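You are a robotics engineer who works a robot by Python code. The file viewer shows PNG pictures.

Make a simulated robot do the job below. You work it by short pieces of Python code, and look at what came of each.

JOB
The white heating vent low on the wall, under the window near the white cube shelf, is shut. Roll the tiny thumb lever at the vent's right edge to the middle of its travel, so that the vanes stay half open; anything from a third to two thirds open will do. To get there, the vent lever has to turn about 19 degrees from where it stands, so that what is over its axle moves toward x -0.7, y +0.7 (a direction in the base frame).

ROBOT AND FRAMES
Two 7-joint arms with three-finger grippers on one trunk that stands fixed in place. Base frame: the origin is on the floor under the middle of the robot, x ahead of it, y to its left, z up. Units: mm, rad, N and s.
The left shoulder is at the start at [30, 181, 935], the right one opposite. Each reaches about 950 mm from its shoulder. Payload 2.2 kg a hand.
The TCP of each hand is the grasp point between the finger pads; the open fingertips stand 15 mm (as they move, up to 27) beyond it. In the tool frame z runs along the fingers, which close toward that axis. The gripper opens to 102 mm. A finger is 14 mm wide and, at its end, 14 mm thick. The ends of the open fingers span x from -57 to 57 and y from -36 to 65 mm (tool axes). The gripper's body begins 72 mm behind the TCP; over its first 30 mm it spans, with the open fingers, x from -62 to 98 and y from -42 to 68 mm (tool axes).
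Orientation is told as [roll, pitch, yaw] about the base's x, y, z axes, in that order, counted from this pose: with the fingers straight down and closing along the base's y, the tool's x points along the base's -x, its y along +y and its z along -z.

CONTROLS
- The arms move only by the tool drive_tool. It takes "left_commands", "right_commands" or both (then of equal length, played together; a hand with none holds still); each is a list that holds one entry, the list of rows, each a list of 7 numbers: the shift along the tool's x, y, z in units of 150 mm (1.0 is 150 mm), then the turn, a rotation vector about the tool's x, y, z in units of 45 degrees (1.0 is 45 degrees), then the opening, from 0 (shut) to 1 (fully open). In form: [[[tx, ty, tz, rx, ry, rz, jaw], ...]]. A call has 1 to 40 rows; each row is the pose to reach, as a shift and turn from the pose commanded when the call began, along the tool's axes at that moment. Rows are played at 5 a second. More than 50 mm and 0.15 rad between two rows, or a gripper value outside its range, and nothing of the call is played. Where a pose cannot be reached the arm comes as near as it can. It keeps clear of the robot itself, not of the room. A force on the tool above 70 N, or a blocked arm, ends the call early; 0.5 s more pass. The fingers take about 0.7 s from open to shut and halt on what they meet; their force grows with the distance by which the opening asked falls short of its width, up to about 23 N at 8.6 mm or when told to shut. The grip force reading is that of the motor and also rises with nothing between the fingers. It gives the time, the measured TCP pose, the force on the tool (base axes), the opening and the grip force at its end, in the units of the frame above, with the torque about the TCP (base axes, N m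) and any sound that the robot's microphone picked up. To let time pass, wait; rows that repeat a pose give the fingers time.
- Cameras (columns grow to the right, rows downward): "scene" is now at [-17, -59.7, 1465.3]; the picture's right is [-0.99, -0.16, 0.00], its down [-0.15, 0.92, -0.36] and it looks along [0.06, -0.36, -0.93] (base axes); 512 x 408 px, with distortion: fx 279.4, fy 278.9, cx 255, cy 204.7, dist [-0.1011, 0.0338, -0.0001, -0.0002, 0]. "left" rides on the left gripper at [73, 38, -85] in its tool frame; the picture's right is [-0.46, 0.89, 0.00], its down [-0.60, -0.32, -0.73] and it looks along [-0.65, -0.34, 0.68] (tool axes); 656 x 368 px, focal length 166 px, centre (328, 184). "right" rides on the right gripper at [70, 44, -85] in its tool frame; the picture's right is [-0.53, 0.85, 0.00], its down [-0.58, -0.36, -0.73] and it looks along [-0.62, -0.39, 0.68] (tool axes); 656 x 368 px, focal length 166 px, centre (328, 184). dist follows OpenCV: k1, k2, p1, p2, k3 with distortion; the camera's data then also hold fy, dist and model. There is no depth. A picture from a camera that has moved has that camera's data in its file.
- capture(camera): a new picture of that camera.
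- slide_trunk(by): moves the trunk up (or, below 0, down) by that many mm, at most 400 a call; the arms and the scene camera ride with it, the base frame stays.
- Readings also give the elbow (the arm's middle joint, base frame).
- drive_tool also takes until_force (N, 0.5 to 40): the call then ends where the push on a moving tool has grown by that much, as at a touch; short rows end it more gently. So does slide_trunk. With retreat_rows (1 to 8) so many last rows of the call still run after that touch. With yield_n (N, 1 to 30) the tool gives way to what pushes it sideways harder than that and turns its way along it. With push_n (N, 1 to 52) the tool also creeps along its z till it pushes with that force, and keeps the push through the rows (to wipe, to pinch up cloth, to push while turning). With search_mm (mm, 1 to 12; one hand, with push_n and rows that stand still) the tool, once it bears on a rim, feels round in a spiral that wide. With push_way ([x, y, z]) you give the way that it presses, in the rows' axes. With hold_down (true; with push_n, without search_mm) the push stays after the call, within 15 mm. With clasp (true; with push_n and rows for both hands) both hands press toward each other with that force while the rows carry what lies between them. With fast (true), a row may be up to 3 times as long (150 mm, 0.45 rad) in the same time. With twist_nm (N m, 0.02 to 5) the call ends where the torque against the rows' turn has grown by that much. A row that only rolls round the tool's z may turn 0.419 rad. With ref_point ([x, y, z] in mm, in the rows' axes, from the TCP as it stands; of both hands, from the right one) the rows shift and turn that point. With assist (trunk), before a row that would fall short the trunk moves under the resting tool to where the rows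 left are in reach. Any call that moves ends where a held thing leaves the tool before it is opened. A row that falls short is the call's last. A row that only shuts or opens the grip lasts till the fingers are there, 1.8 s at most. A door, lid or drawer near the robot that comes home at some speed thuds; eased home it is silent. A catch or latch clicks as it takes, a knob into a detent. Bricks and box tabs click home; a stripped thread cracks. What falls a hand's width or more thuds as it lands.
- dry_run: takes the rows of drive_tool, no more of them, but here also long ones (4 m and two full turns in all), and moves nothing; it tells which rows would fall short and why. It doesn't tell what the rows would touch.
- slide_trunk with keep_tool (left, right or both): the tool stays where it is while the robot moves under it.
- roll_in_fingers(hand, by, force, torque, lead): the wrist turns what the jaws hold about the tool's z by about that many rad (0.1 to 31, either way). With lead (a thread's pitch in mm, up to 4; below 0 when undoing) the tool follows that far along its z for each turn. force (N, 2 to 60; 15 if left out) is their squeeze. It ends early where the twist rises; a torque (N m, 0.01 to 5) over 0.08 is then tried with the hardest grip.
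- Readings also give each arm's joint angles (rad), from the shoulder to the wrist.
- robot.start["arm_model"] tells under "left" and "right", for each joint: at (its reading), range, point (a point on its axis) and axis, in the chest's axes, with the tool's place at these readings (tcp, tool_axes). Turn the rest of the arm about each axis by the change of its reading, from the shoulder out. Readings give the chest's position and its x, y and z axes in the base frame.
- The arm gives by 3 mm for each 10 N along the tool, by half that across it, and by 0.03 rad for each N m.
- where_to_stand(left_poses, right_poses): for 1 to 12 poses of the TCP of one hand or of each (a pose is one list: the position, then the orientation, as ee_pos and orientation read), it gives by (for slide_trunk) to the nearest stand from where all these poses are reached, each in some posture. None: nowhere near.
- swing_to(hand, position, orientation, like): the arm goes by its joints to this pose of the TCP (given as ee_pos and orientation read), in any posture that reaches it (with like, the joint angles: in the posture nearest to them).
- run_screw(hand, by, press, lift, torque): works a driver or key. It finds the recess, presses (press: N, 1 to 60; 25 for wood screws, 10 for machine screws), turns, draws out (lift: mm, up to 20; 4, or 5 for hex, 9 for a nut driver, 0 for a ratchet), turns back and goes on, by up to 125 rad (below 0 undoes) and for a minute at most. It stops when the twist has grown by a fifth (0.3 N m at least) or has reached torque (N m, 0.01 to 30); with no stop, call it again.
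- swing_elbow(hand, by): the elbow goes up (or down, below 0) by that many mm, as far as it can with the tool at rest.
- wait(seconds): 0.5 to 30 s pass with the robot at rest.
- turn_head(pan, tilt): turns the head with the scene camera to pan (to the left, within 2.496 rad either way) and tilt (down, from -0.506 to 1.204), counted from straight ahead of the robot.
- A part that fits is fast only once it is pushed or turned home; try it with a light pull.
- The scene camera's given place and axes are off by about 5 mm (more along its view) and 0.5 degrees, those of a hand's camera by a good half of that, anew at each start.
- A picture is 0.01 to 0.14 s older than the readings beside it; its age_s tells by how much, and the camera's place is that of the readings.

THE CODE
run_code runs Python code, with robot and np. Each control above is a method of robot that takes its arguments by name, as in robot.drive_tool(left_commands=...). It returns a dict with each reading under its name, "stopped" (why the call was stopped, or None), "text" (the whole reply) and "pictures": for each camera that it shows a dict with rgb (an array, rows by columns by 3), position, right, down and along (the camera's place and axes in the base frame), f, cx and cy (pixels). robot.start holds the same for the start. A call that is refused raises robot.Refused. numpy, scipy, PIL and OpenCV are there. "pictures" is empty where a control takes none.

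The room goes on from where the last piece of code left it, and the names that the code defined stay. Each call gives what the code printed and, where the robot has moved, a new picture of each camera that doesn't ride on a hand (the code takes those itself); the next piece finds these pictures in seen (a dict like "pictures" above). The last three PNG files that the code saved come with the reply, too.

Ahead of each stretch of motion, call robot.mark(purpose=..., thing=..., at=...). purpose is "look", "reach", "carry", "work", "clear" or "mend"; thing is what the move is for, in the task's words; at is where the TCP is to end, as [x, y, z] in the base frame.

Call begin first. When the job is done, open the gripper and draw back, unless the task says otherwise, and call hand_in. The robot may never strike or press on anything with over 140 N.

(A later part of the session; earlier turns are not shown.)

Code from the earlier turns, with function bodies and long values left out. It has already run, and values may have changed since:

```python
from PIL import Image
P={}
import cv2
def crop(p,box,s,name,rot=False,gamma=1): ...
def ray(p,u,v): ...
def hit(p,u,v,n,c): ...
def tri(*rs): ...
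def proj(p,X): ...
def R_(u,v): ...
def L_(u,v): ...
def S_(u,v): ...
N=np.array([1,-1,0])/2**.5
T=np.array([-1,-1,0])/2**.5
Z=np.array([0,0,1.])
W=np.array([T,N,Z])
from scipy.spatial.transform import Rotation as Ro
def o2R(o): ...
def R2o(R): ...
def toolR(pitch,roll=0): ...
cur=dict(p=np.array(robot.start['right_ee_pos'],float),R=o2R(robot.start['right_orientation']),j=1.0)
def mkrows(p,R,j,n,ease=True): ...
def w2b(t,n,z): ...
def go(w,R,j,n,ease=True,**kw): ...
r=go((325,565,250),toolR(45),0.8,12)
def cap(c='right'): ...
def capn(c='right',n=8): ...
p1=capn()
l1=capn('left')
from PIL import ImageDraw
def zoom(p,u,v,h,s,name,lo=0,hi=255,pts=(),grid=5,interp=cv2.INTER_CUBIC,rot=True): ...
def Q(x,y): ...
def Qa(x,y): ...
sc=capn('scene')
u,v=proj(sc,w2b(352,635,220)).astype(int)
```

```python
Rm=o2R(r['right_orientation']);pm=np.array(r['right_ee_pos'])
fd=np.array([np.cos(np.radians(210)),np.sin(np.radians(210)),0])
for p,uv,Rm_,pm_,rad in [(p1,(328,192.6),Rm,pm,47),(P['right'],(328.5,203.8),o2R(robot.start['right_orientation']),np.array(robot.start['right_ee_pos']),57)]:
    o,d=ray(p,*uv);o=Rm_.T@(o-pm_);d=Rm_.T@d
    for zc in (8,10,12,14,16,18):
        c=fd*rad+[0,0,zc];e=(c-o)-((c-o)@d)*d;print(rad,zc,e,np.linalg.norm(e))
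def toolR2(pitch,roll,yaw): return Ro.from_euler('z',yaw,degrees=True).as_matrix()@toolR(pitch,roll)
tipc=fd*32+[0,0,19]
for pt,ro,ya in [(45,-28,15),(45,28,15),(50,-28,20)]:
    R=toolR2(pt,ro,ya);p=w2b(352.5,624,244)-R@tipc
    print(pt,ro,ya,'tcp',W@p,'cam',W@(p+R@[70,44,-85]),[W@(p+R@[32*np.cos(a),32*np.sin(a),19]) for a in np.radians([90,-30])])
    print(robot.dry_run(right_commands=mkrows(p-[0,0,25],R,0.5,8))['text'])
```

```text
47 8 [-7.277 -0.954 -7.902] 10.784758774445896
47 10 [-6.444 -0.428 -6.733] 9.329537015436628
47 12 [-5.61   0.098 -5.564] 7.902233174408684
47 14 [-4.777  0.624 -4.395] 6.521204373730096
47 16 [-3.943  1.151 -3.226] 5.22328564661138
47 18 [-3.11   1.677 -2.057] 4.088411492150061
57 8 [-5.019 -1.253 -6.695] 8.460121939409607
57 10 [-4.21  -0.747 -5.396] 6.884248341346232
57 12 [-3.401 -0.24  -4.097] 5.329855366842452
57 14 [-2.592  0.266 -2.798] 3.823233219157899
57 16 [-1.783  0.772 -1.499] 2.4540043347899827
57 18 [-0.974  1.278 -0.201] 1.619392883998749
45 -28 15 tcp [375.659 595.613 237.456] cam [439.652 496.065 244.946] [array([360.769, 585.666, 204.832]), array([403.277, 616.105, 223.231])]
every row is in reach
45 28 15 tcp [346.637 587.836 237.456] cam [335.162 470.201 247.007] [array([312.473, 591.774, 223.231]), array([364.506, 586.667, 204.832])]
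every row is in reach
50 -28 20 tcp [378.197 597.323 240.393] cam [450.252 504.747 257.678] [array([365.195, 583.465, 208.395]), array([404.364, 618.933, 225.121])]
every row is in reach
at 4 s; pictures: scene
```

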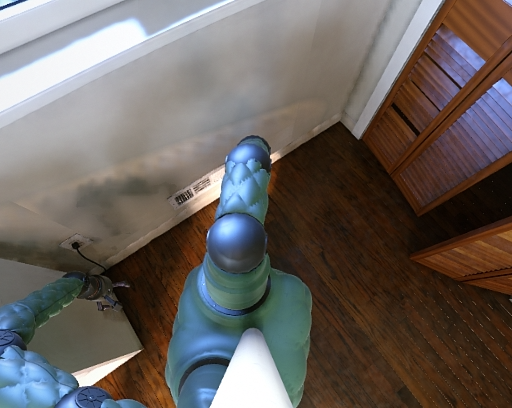

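```python
Rw=toolR2(45,-28,15);tipc=fd*32+[0,0,18]
off=W@(Rw@tipc)
w0=np.array([352.5,623,244])-off
robot.mark(purpose='reach',thing='vent thumb lever',at=w2b(*w0).tolist())
r=go(w0,Rw,0.5,8);print(w0)
p2=capn()
tip=np.array(r['right_ee_pos'])+o2R(r['right_orientation'])@tipc
print('tip',W@tip,proj(p2,tip))
crop(p2,(0,0,656,368),2,'a.png',rot=True)
u,v=proj(p2,w2b(352.5,630,227)).astype(int);print(u,v)
zoom(p2,u,v,32,15,'b.png',pts=[proj(p2,tip)]+[proj(p2,w2b(353.5,n,z)) for n in (618,643) for z in (217,227)])
```

```text
stopped None w [373.352 594.96  237.8  ] F [0.707 0.283 0.9  ] ori err [-0.002 -0.001 -0.   ] grip 49.6 0.1
[375.476 595.296 236.749]
tip [350.346 622.64  245.046] [329.364 186.736]
329 166
at 6 s; pictures: scene, a.png, b.png
```

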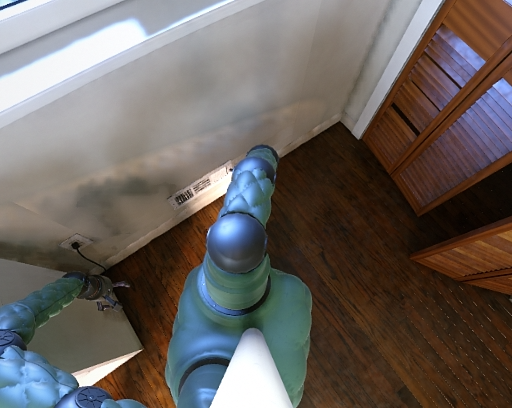

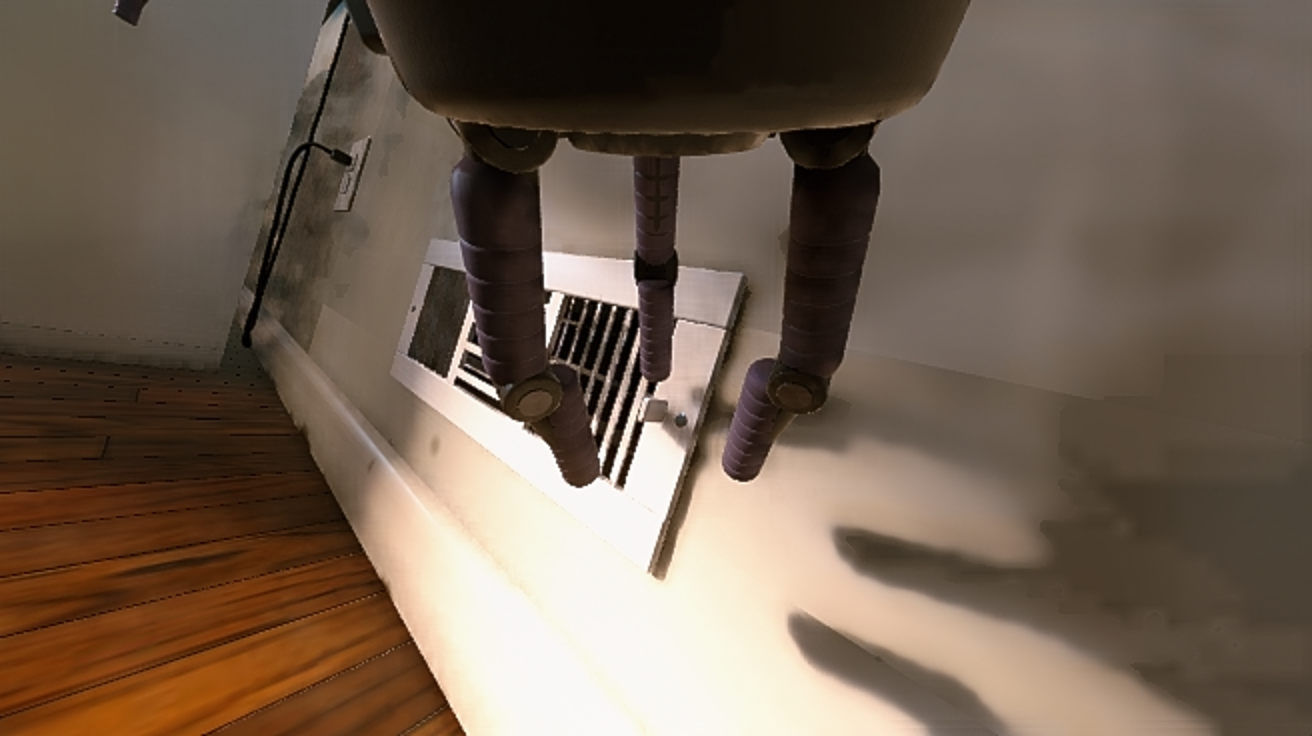

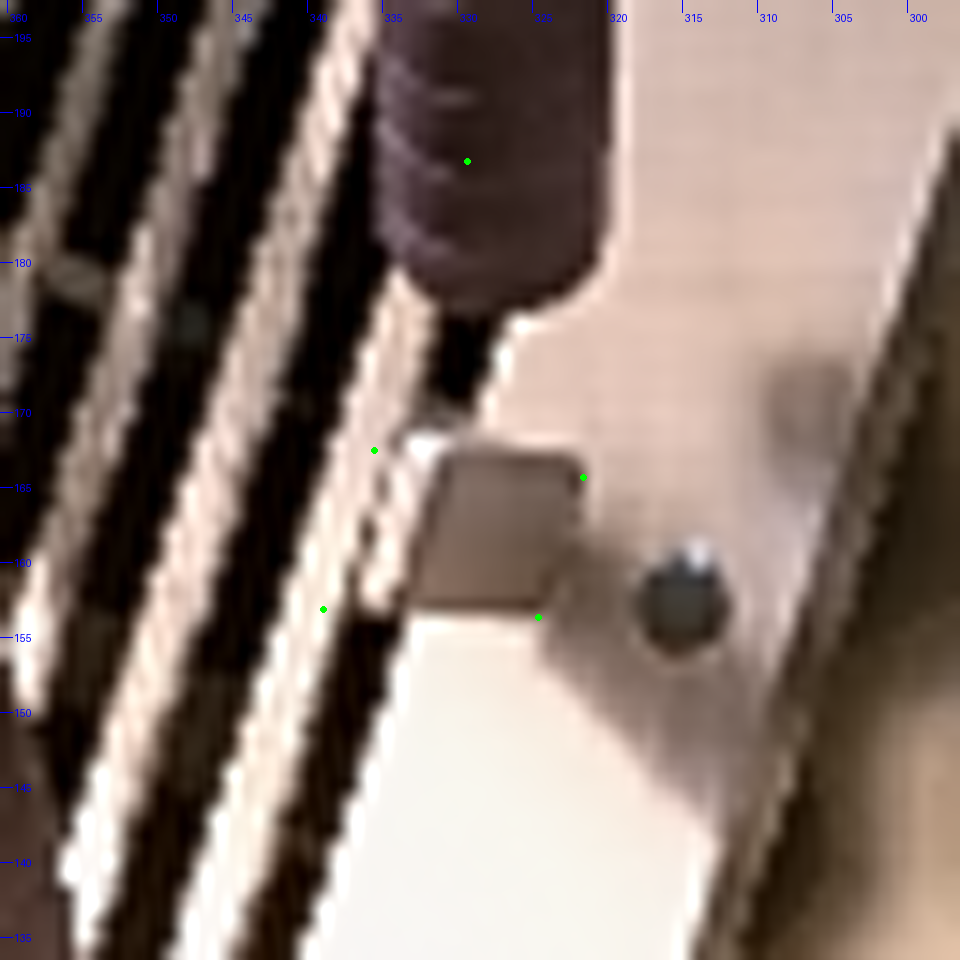

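```python
for nm,a,b in [('screw',(293.8,151),(315,157)),('tipTR',(300.6,153.9),(330.8,167.8)),('tipBR',(300.5,143.7),(333.7,156.7)),('tipTL',(302.8,153.9),(333.7,169)),('tipBL',(302.6,143.7),(337,157)),('tr',(656-731/2-.5,368-303/2-.5),(656-745/2-.5,368-274/2-.5)),('br',(656-740/2-.5,368-561/2-.5),(656-649/2-.5,368-573/2-.5))]:
    x,e=tri(ray(p1,*a),ray(p2,*b));print(nm,W@x,np.array(e))
def rect(p,t,name,n0=610,n1=660,z0=195,z1=255,s=16,lines=()):
    nn,zz=np.meshgrid(np.arange(n0,n1,1/s),np.arange(z1,z0,-1/s))
    X=t*T+nn[...,None]*N+zz[...,None]*Z-p['position']
    zc=X@p['along'];u=p['cx']+p['f']*(X@p['right'])/zc;v=p['cy']+p['f']*(X@p['down'])/zc
    a=cv2.remap(p['f32'].astype(np.float32),u.astype(np.float32),v.astype(np.float32),cv2.INTER_CUBIC)
    im=Image.fromarray(np.clip(a,0,255).astype(np.uint8));d=ImageDraw.Draw(im)
    for n in range(n0,n1,5):
        d.text(((n-n0)*s,0),str(n),fill='cyan')
        for z in range(z0,z1,5):
            d.ellipse([(n-n0)*s-1,(z1-z)*s-1,(n-n0)*s+1,(z1-z)*s+1],fill='cyan');d.text((0,(z1-z)*s),str(z),fill='cyan')
    for L in lines: d.line([((n-n0)*s,(z1-z)*s) for n,z in L],fill='lime')
    im.save(name);return a
rect(p2,354.5,'a.png')
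o,d=ray(p2,328,184);print('finger',W@(o+d*((tip-o)@d)))
```

```text
screw [365.197 639.696 221.581] [0.415 0.415]
tipTR [354.394 623.84  227.618] [0.458 0.458]
tipBR [354.356 624.94  216.747] [0.6 0.6]
tipTL [351.813 622.533 227.851] [0.425 0.425]
tipBL [351.854 623.403 216.597] [0.066 0.066]
tr [372.585 641.406 297.477] [0.046 0.046]
br [372.787 641.656 147.642] [0.763 0.763]
finger [352.014 623.712 243.021]
at 6 s; pictures: a.png
```

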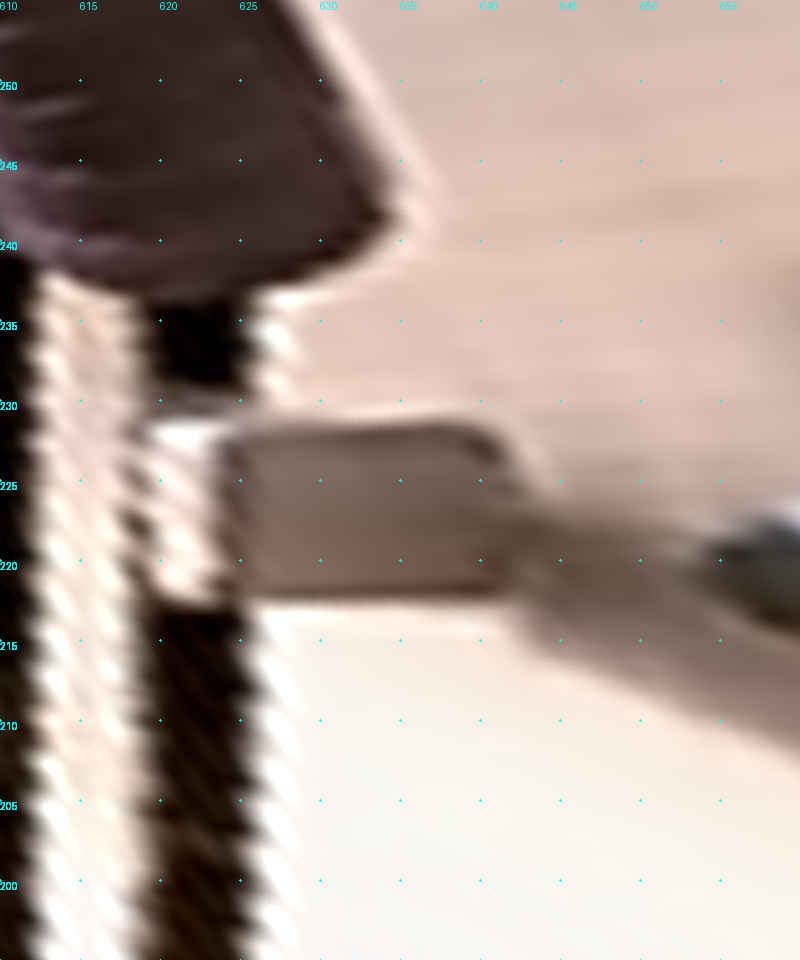

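```python
def path(ws,j=None,**kw):
    j=cur['j'] if j is None else j
    rows=[[*map(float,cur['R'].T@(w2b(*w)-cur['p'])/150),0.,0.,0.,j] for w in ws]
    r=robot.drive_tool(right_commands=[rows],**kw)
    cur['p']=np.array(r['right_ee_pos'],float) if r['stopped'] else w2b(*ws[-1])
    print('stopped',r['stopped'],'w',W@np.array(r['right_ee_pos']),'F',W@np.array(r['right_wrist_force']),'grip',r['right_grip_width'],r['right_finger_force'],[l for l in r['text'].splitlines() if 'sound' in l or 'heard' in l])
    return r
w1=w0+[1,4.5,-11.5]
robot.mark(purpose='work',thing='vent thumb lever',at=w2b(*w1).tolist())
r=path([w0+d for d in ([.4,2,-1.5],[.9,4,-4],[1,4.5,-6.5],[1,4.5,-8.5],[1,4.5,-10.2],[1,4.5,-11.5])],until_force=12)
p3=capn()
rect(p3,354.5,'a.png')
zoom(p3,329,170,32,15,'b.png')
```

```text
stopped None w [375.191 600.616 226.9  ] F [-0.849 -0.283  0.1  ] grip 49.6 0.0 []
at 7 s; pictures: scene, a.png, b.png
```

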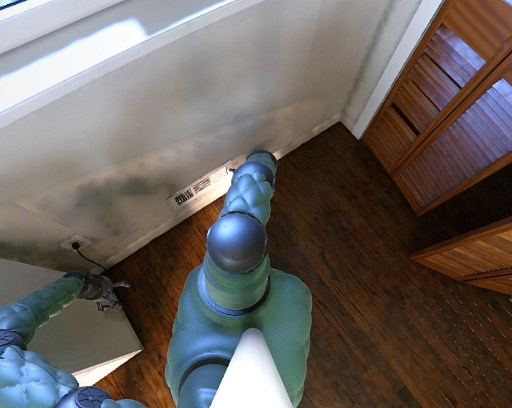

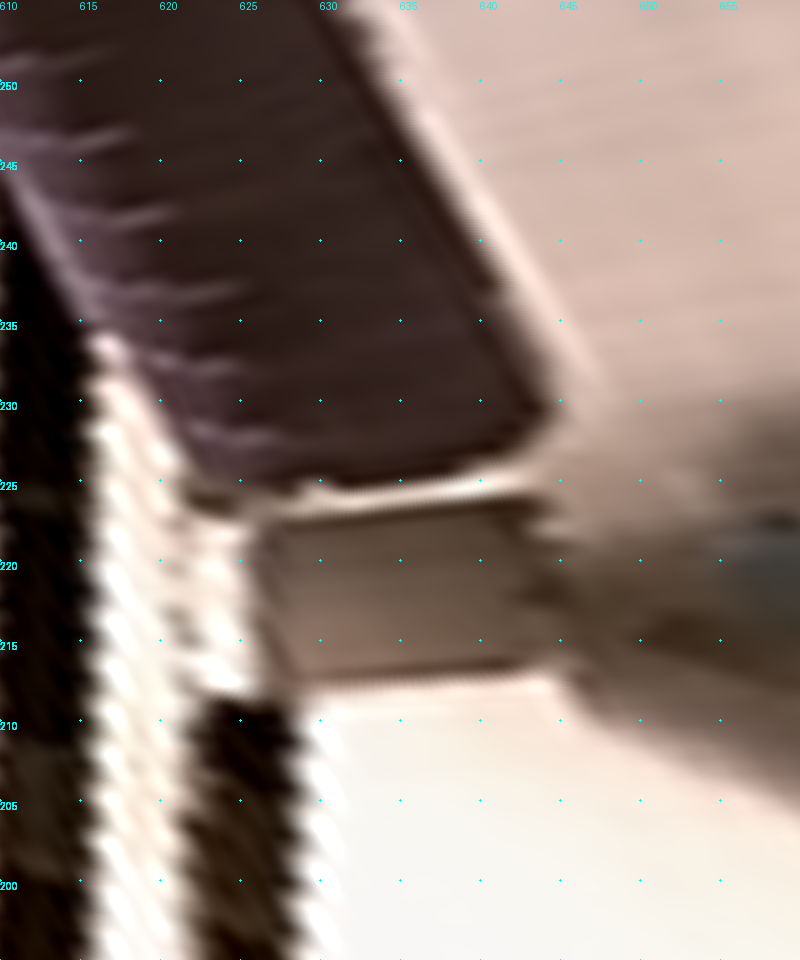

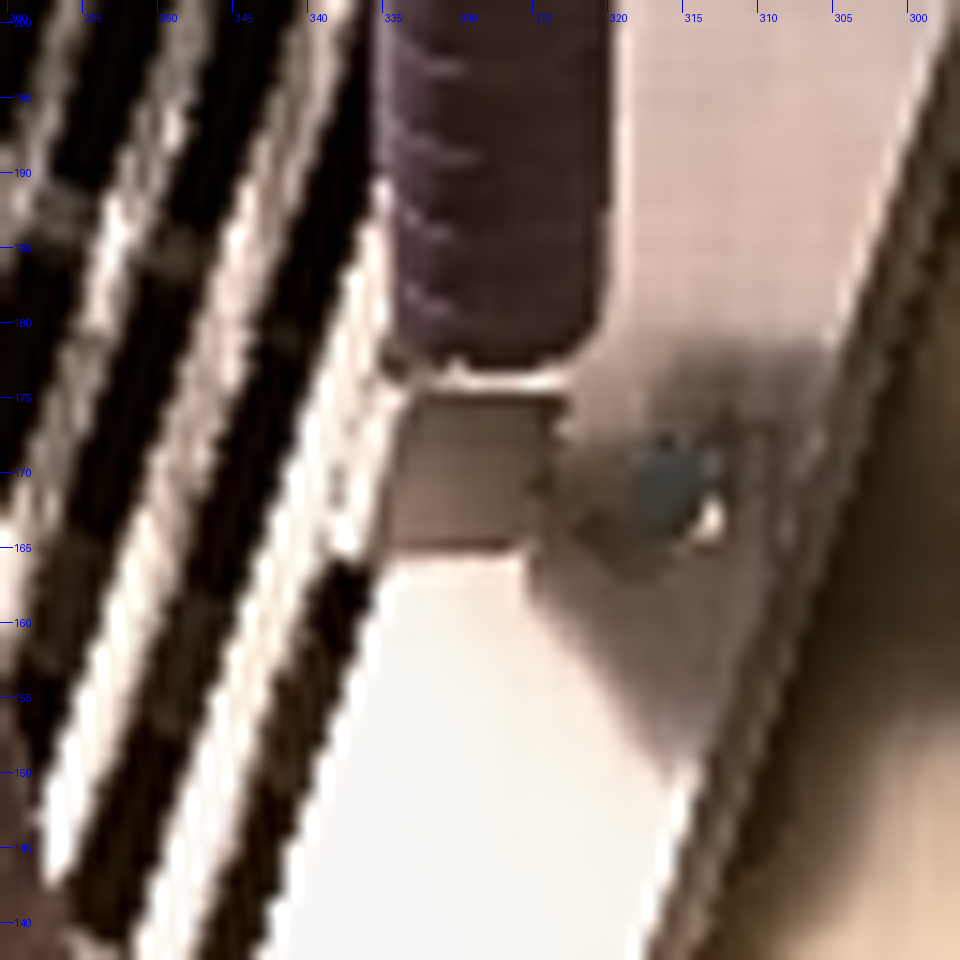

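```python
from scipy.optimize import least_squares, minimize
from scipy.ndimage import map_coordinates, gaussian_filter
def projs(p,X):
    X=X-p['position'];zc=X@p['along'];return p['cx']+p['f']*(X@p['right'])/zc,p['cy']+p['f']*(X@p['down'])/zc
def rotcam(p,rv):
    M=Ro.from_rotvec(rv[0]*p['right']+rv[1]*p['down']+rv[2]*p['along']).as_matrix();q=dict(p)
    for k in('right','down','along'):q[k]=M@p[k]
    return q
def patch(p,t,z,h=8,n=641.5):
    tt,zz=np.meshgrid(np.arange(t-h,t+h,.5),np.arange(z-h,z+h,.5))
    u,v=projs(p,tt[...,None]*T+n*N+zz[...,None]*Z)
    a=map_coordinates(p['g'],[v,u],order=1);return (a-a.mean())/a.std()
feats=[(373,297,8),(373,148,8),(343,172,8),(373,272,6),(310,272,8),(24,297,25),(24,148,25)]
def register(p,ref):
    for q in(p,ref):q['g']=gaussian_filter(q['f32'].mean(2),.7)
    rp=[patch(ref,*f) for f in feats]
    fn=lambda x:np.concatenate([(patch(rotcam(p,x/100),*f)-a).ravel()/f[2] for f,a in zip(feats,rp)])
    s=least_squares(fn,np.ones(3)*.01,diff_step=None,x_scale=1.)
    q=rotcam(p,s.x/100);print('reg',s.x/100,[round(float((patch(q,*f)*a).mean()),2) for f,a in zip(feats,rp)]);return q
q3=register(p3,p2)
def edge(p,n0,n1,zf,h=2.5,sign=1):
    out=[]
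    g=p['f32'].mean(2)
    for n in np.arange(n0,n1,.5):
        zz=np.arange(zf(n)-h,zf(n)+h,.05)
        u,v=projs(p,354.5*T+n*N+zz[:,None]*Z);a=map_coordinates(g,[v,u],order=3)
        d=np.clip(sign*np.gradient(a),0,None)**2;out.append((n,(d*zz).sum()/d.sum()))
    out=np.array(out);k=np.polyfit(out[:,0]-635,out[:,1],1);return round(np.degrees(np.arctan(k[0])),2),round(k[1],2)
print('before bottom',edge(p2,628,640,lambda n:217.5,sign=-1),'top',edge(p2,626,639,lambda n:228.5))
print('after bottom',edge(q3,629,640,lambda n:213,sign=-1),'top',edge(q3,626,639,lambda n:223.5))
a=rect(p2,354.5,'a.png');b=rect(q3,354.5,'b.png')
im=Image.new('RGB',(1400,700))
for i,p in enumerate((p2,q3)):
    u,v=proj(p,w2b(310,641,222)).astype(int);zoom(p,u,v,50,7,'c.png',hi=160);im.paste(Image.open('c.png'),(700*i,0))
im.save('c.png')
```

```text
reg [-0.008  0.004 -0.004] [0.95, 0.98, 0.99, 0.98, 0.88, 0.96, 0.99]
before bottom (np.float64(-0.19), np.float64(217.28)) top (np.float64(-0.53), np.float64(228.66))
after bottom (np.float64(5.01), np.float64(213.61)) top (np.float64(6.77), np.float64(224.73))
at 7 s; pictures: a.png, b.png, c.png
```

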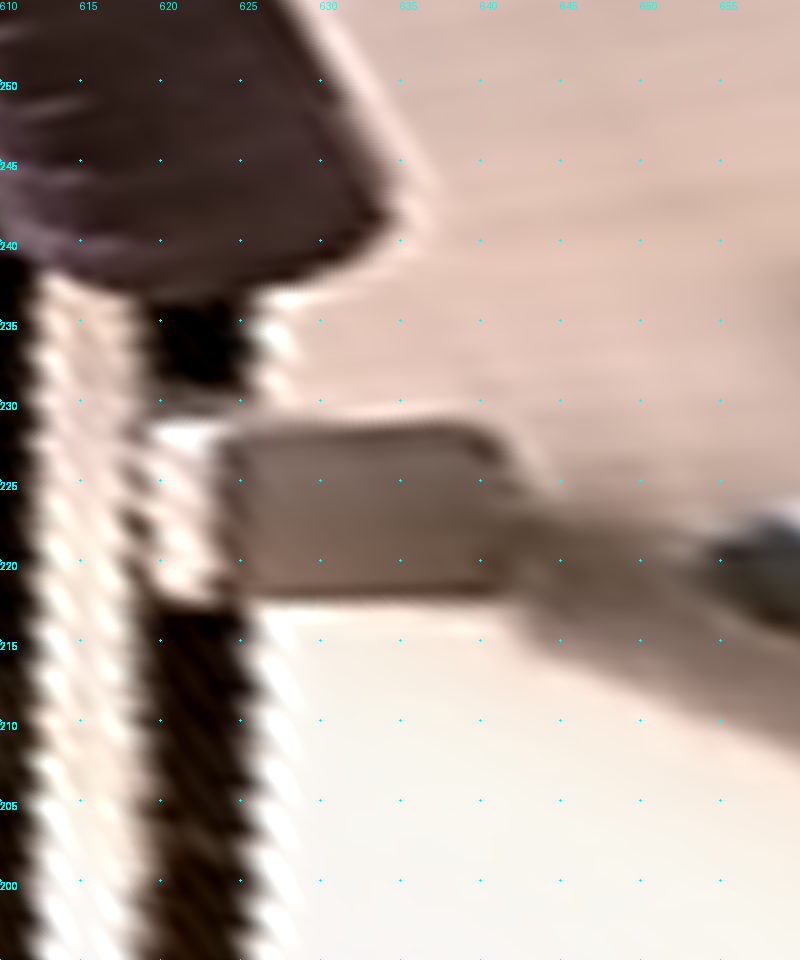

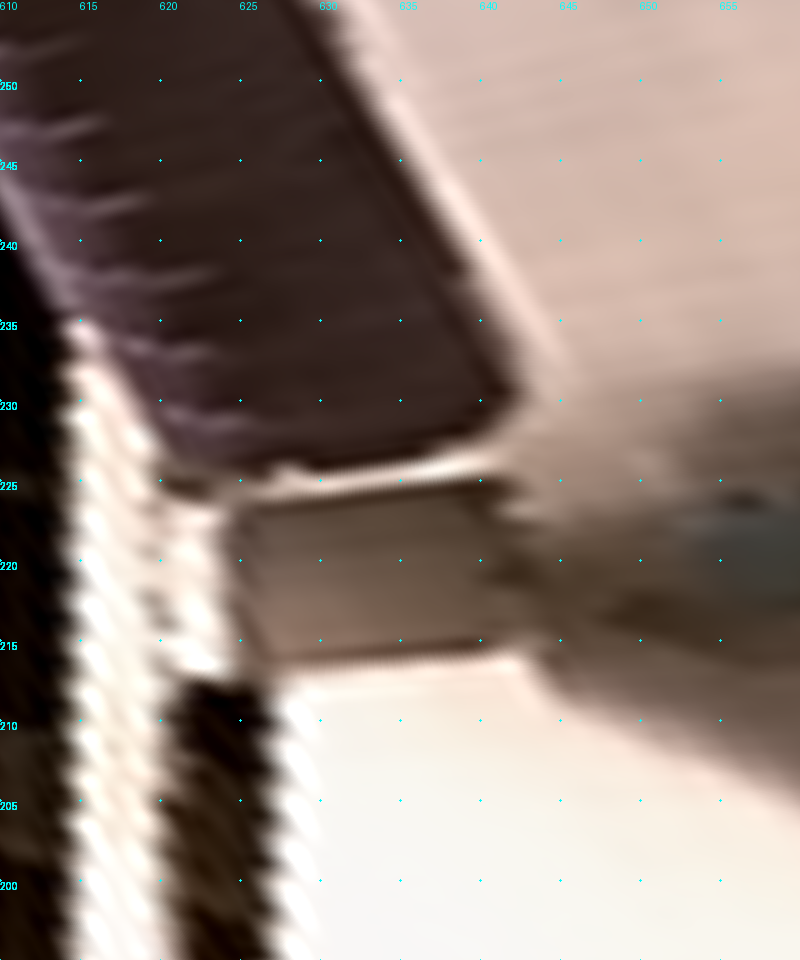

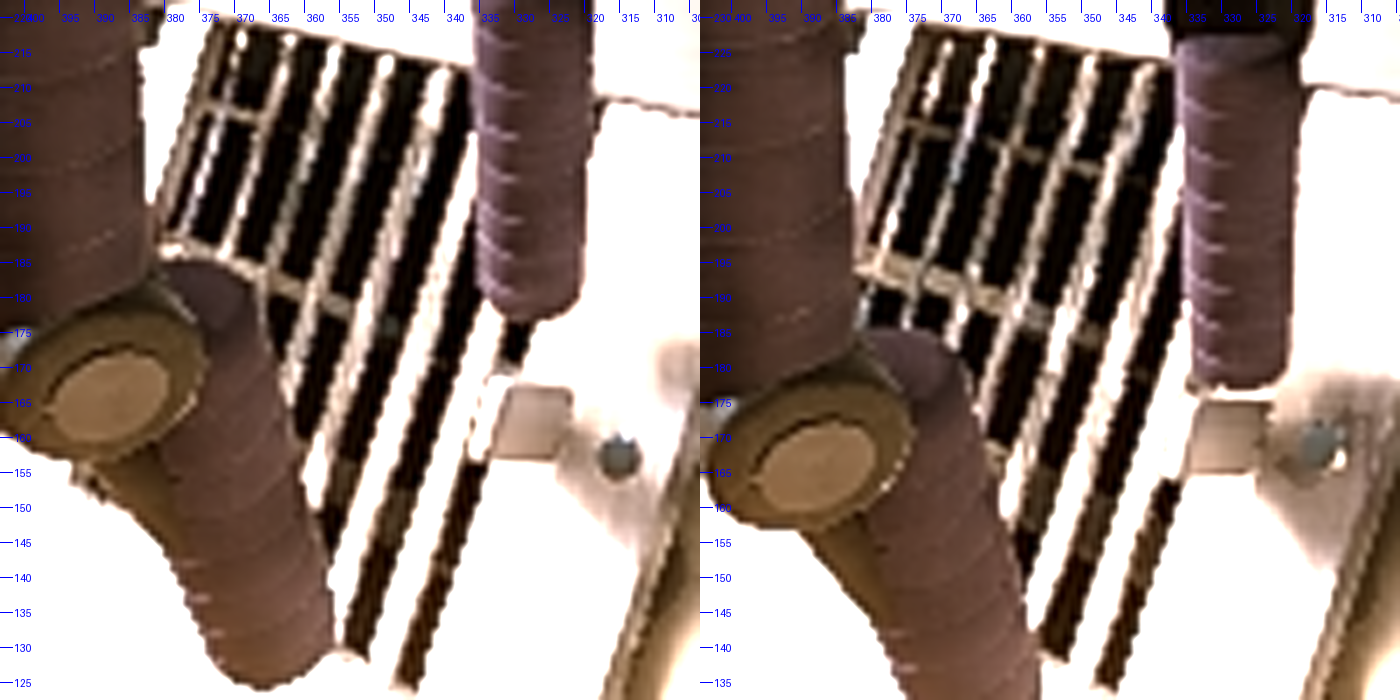

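```python
w2=w1+[0,0,-8.5]
robot.mark(purpose='work',thing='vent thumb lever',at=w2b(*w2).tolist())
r=path([w1+[0,0,-d] for d in (1.5,3.5,5.5,7.2,8.5)],until_force=12)
p4=capn();q4=register(p4,p2)
rect(q4,354.5,'a.png',z0=185,z1=245)
zoom(p4,329,170,32,15,'b.png')
```

```text
stopped None w [376.464 600.758 218.4  ] F [-0.424 -0.141 -1.3  ] grip 49.6 0.0 []
reg [-0.007  0.005 -0.006] [0.94, 0.99, 0.97, 0.99, 0.6, 0.96, 0.99]
at 9 s; pictures: scene, a.png, b.png
```

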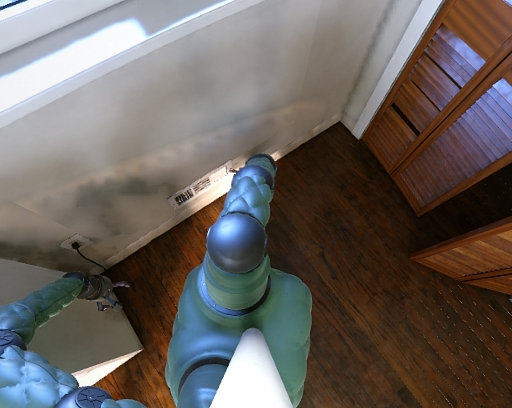

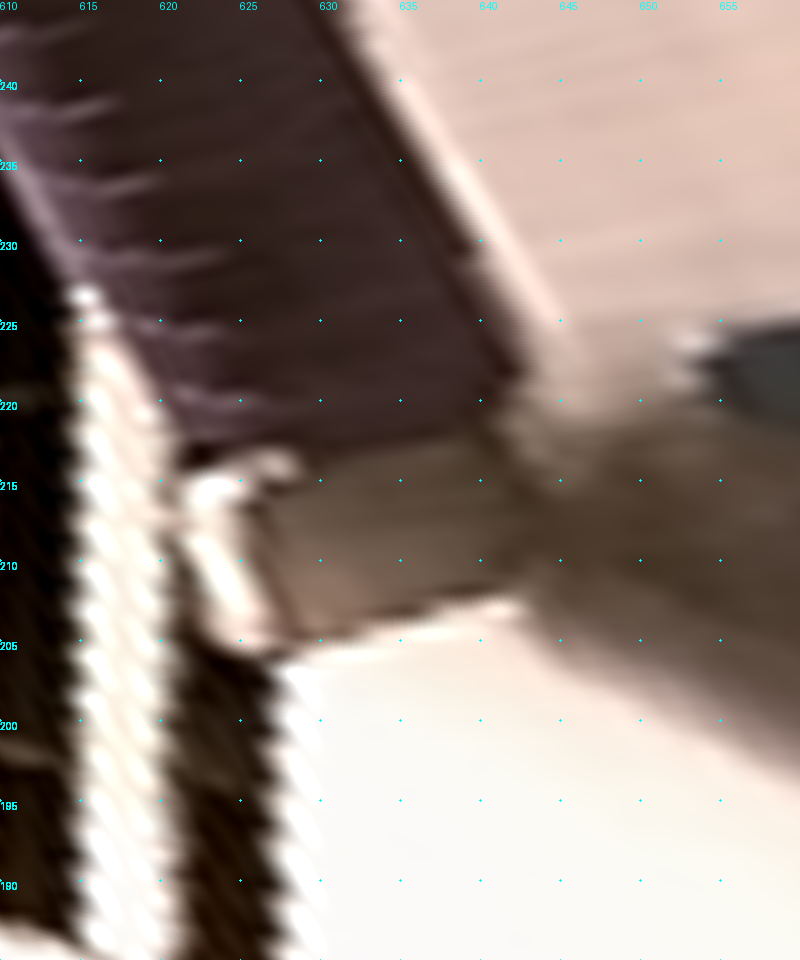

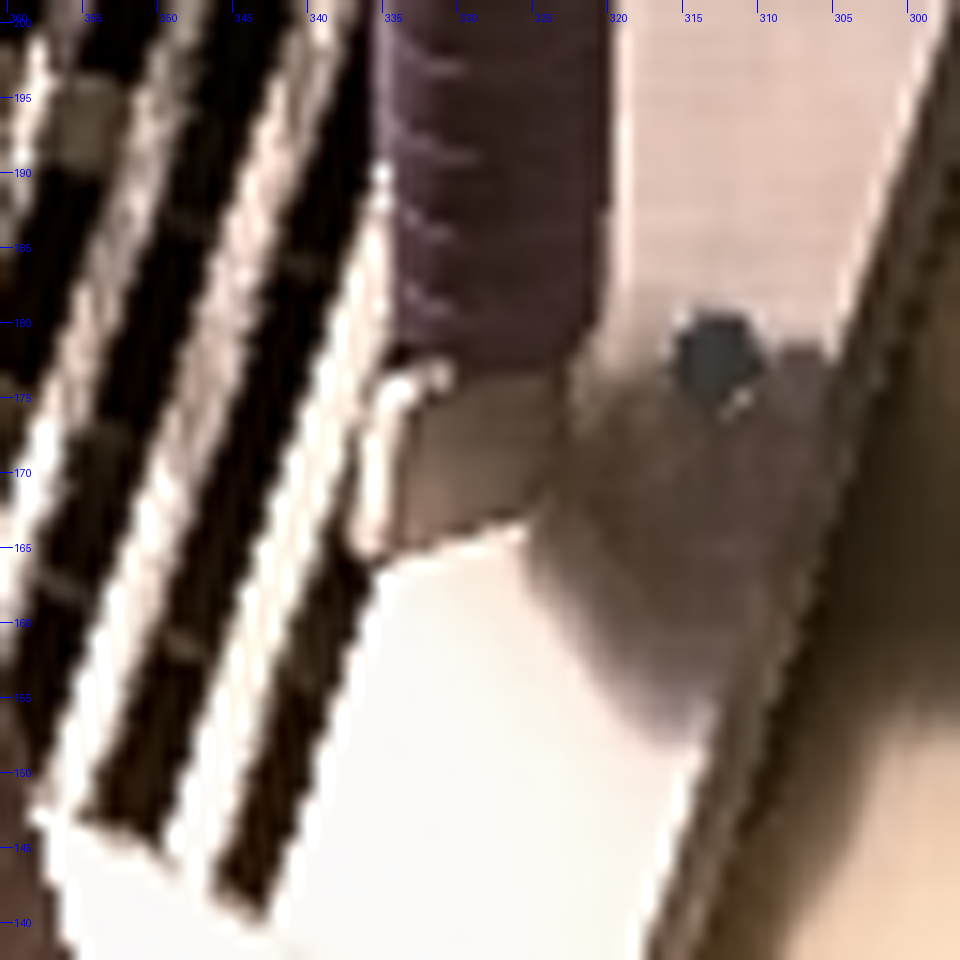

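```python
for a,b in [(629.5,641),(630,640),(629,639),(631,642)]:
    print(edge(q4,a,b,lambda n:206.3+(n-635)*.27,sign=-1),edge(p2,a-1,b-1,lambda n:217.5,sign=-1),edge(q3,a-1,b-1,lambda n:213.6+(n-635)*.09,sign=-1))
def vedge(p,z0,z1,nf,h=3):
    out=[];g=p['f32'].mean(2)
    for z in np.arange(z0,z1,.3):
        nn=np.arange(nf(z)-h,nf(z)+h,.05)
        u,v=projs(p,354.5*T+nn[:,None]*N+z*Z);a=map_coordinates(g,[v,u],order=3)
        d=np.clip(-np.gradient(a),0,None)**2;out.append((z,(d*nn).sum()/d.sum()))
    out=np.array(out);k=np.polyfit(out[:,0]-(z0+z1)/2,out[:,1],1);return round(-np.degrees(np.arctan(k[0])),2),round(k[1],2)
print(vedge(p2,219,227,lambda z:623),vedge(q3,214,222,lambda z:624),vedge(q4,206,214,lambda z:626-(z-210)*.3))
```

```text
(np.float64(16.41), np.float64(206.0)) (np.float64(-0.23), np.float64(217.28)) (np.float64(5.34), np.float64(213.61))
(np.float64(16.76), np.float64(206.0)) (np.float64(-0.2), np.float64(217.29)) (np.float64(5.17), np.float64(213.63))
(np.float64(16.6), np.float64(206.0)) (np.float64(0.09), np.float64(217.3)) (np.float64(6.56), np.float64(213.65))
(np.float64(16.4), np.float64(205.97)) (np.float64(-0.36), np.float64(217.28)) (np.float64(4.71), np.float64(213.62))
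(np.float64(0.61), np.float64(623.06)) (np.float64(6.79), np.float64(623.82)) (np.float64(15.85), np.float64(625.31))
at 9 s; pictures: none, as the robot has not moved
```

```python
w3=w2+[0,0,-2.0]
robot.mark(purpose='work',thing='vent thumb lever',at=w2b(*w3).tolist())
r=path([w2+[0,0,-1.1],w3],until_force=12)
p5=capn();q5=register(p5,p2)
print(edge(q5,630,641,lambda n:204+(n-635)*.33,sign=-1),vedge(q5,204,212,lambda z:626.5-(z-208)*.33))
rect(q5,354.5,'a.png',z0=185,z1=245)
```

```text
stopped None w [377.312 598.212 214.9  ] F [-0.283 -0.283 -0.7  ] grip 49.6 0.1 []
reg [-0.006  0.003 -0.006] [0.95, 0.91, 0.95, 0.98, 0.56, 0.95, 0.98]
(np.float64(18.44), np.float64(203.58)) (np.float64(19.77), np.float64(625.61))
at 9 s; pictures: scene, a.png
```

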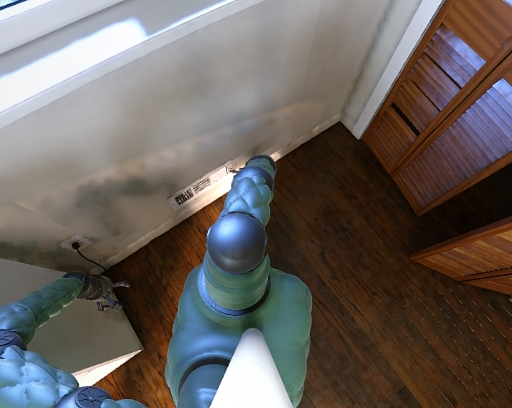

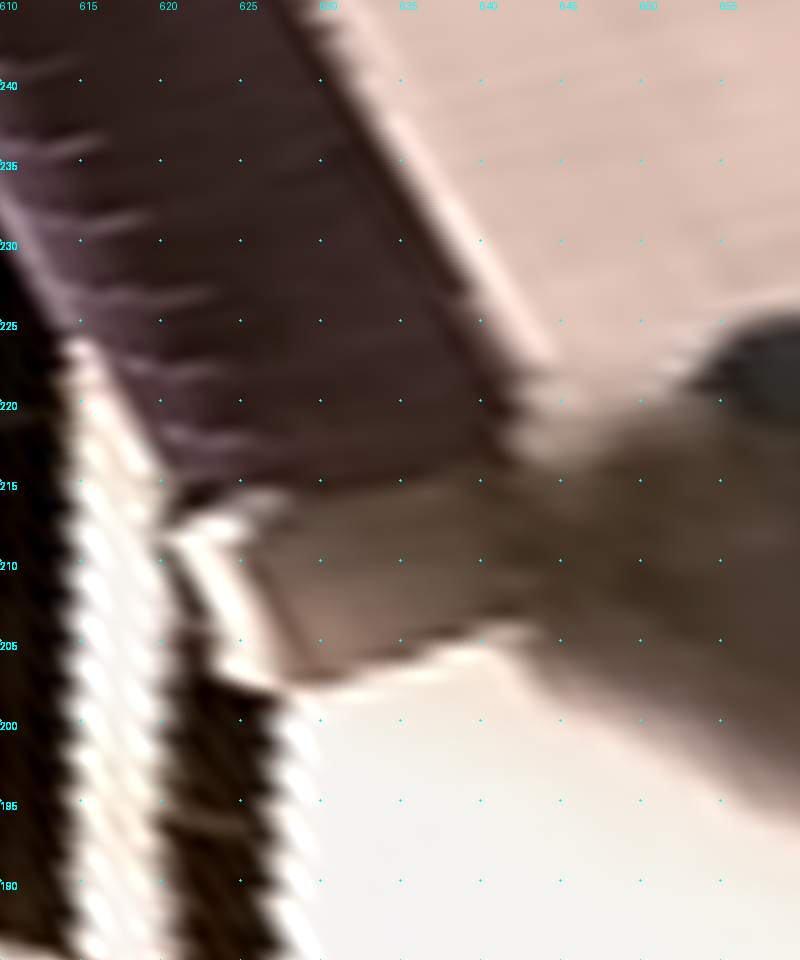

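```python
D=np.array([35,-85,65.]);w4=w3+D
robot.mark(purpose='clear',thing='vent thumb lever',at=w2b(*w4).tolist())
ds=[[0,-2,4],[2,-9,12],[8,-23,24],[16,-42,38],[25,-62,51],[32,-78,61],D]
js=[.5,.5,.6,.72,.85,.95,1.]
rows=[[*map(float,cur['R'].T@(w2b(*(w3+d))-cur['p'])/150),0.,0.,0.,j] for d,j in zip(ds,js)]
r=robot.drive_tool(right_commands=[rows]);cur.update(p=w2b(*w4),j=1.)
print(r['stopped'],W@np.array(r['right_ee_pos']),r['right_wrist_force'],r['right_grip_width'])
p6=capn()
feats=[(373,297,8),(373,148,8),(343,172,8),(373,272,6),(24,297,25),(24,148,25)]
q6=register(p6,p2)
def outline(a):
    a=np.radians(a);return [(673.5-l*np.cos(a)-h*np.sin(a),222.9-l*np.sin(a)+h*np.cos(a)) for l,h in [(32,5.6),(50.4,5.6),(50.4,-5.6),(34,-5.6)]]
rect(q6,354.5,'a.png',z0=185,z1=245,lines=[outline(0),outline(19)])
print(edge(q6,630,640,lambda n:204+(n-635)*.33,sign=-1))
crop(p6,(0,0,656,368),2,'b.png',rot=True)
u,v=proj(p6,w2b(353,635,215)).astype(int);zoom(p6,u,v,32,15,'c.png')
```

```text
None [409.486 512.723 281.   ] [0.3, 0.5, -0.7] 99.6
reg [-0.005  0.006 -0.001] [0.9, 0.96, 1.0, 0.99, 0.99, 0.51]
(np.float64(17.98), np.float64(203.74))
at 11 s; pictures: scene, a.png, b.png, c.png
```

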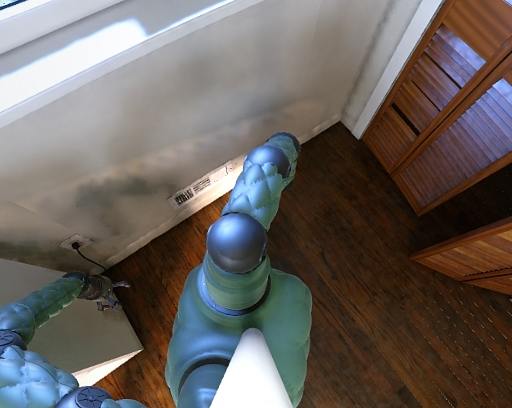

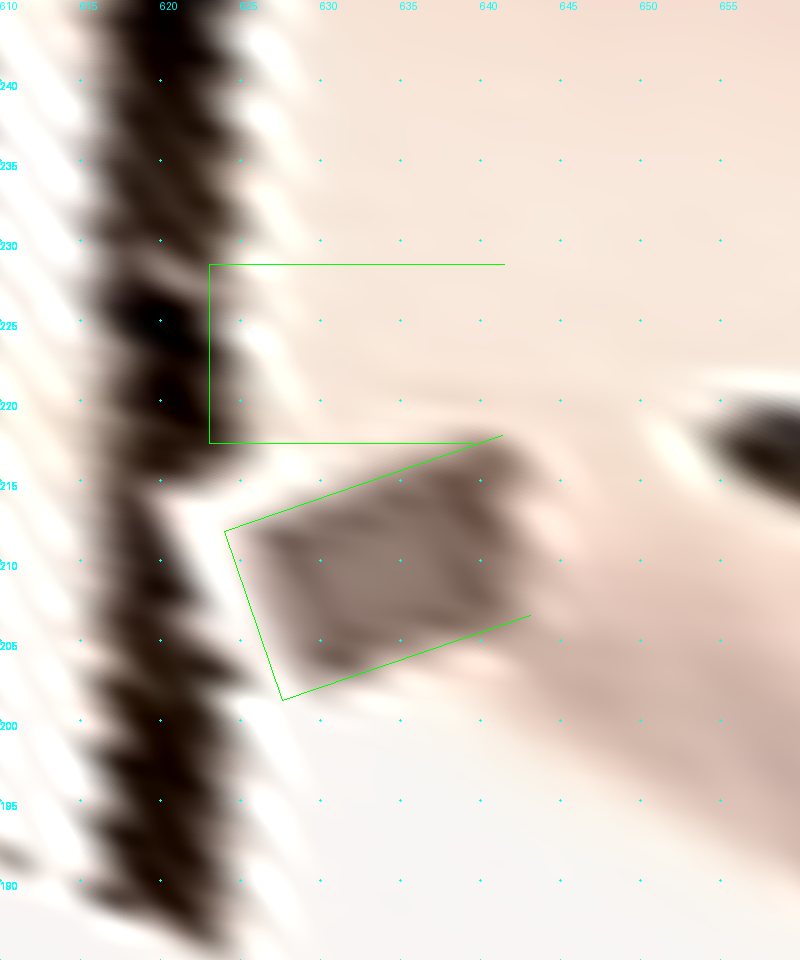

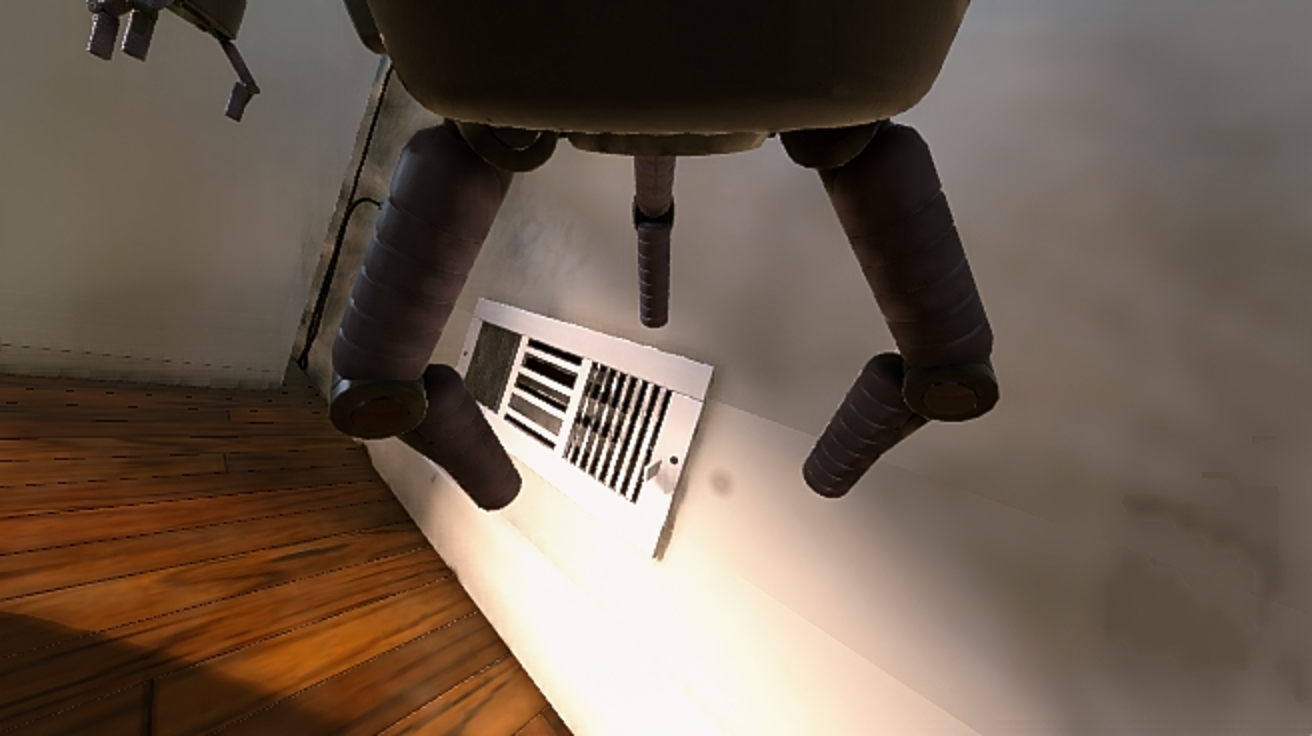

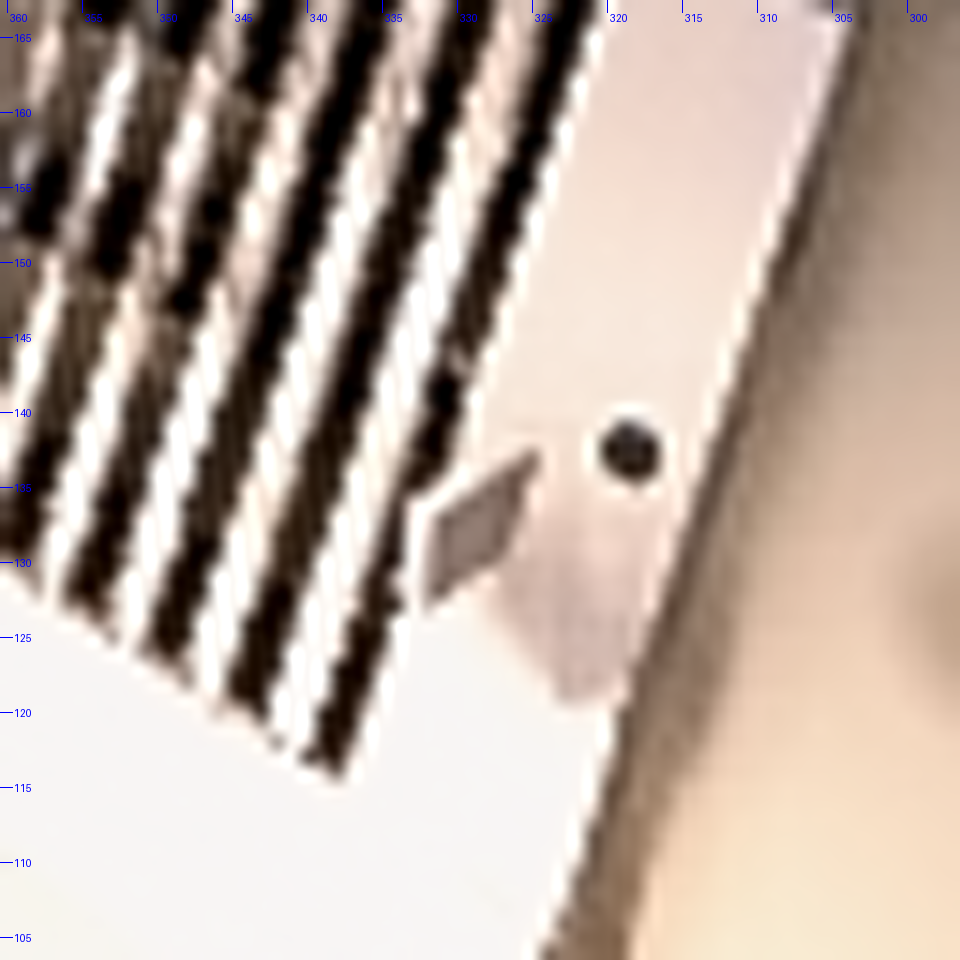

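Request:
hand_in()

```text
Handed in.
```

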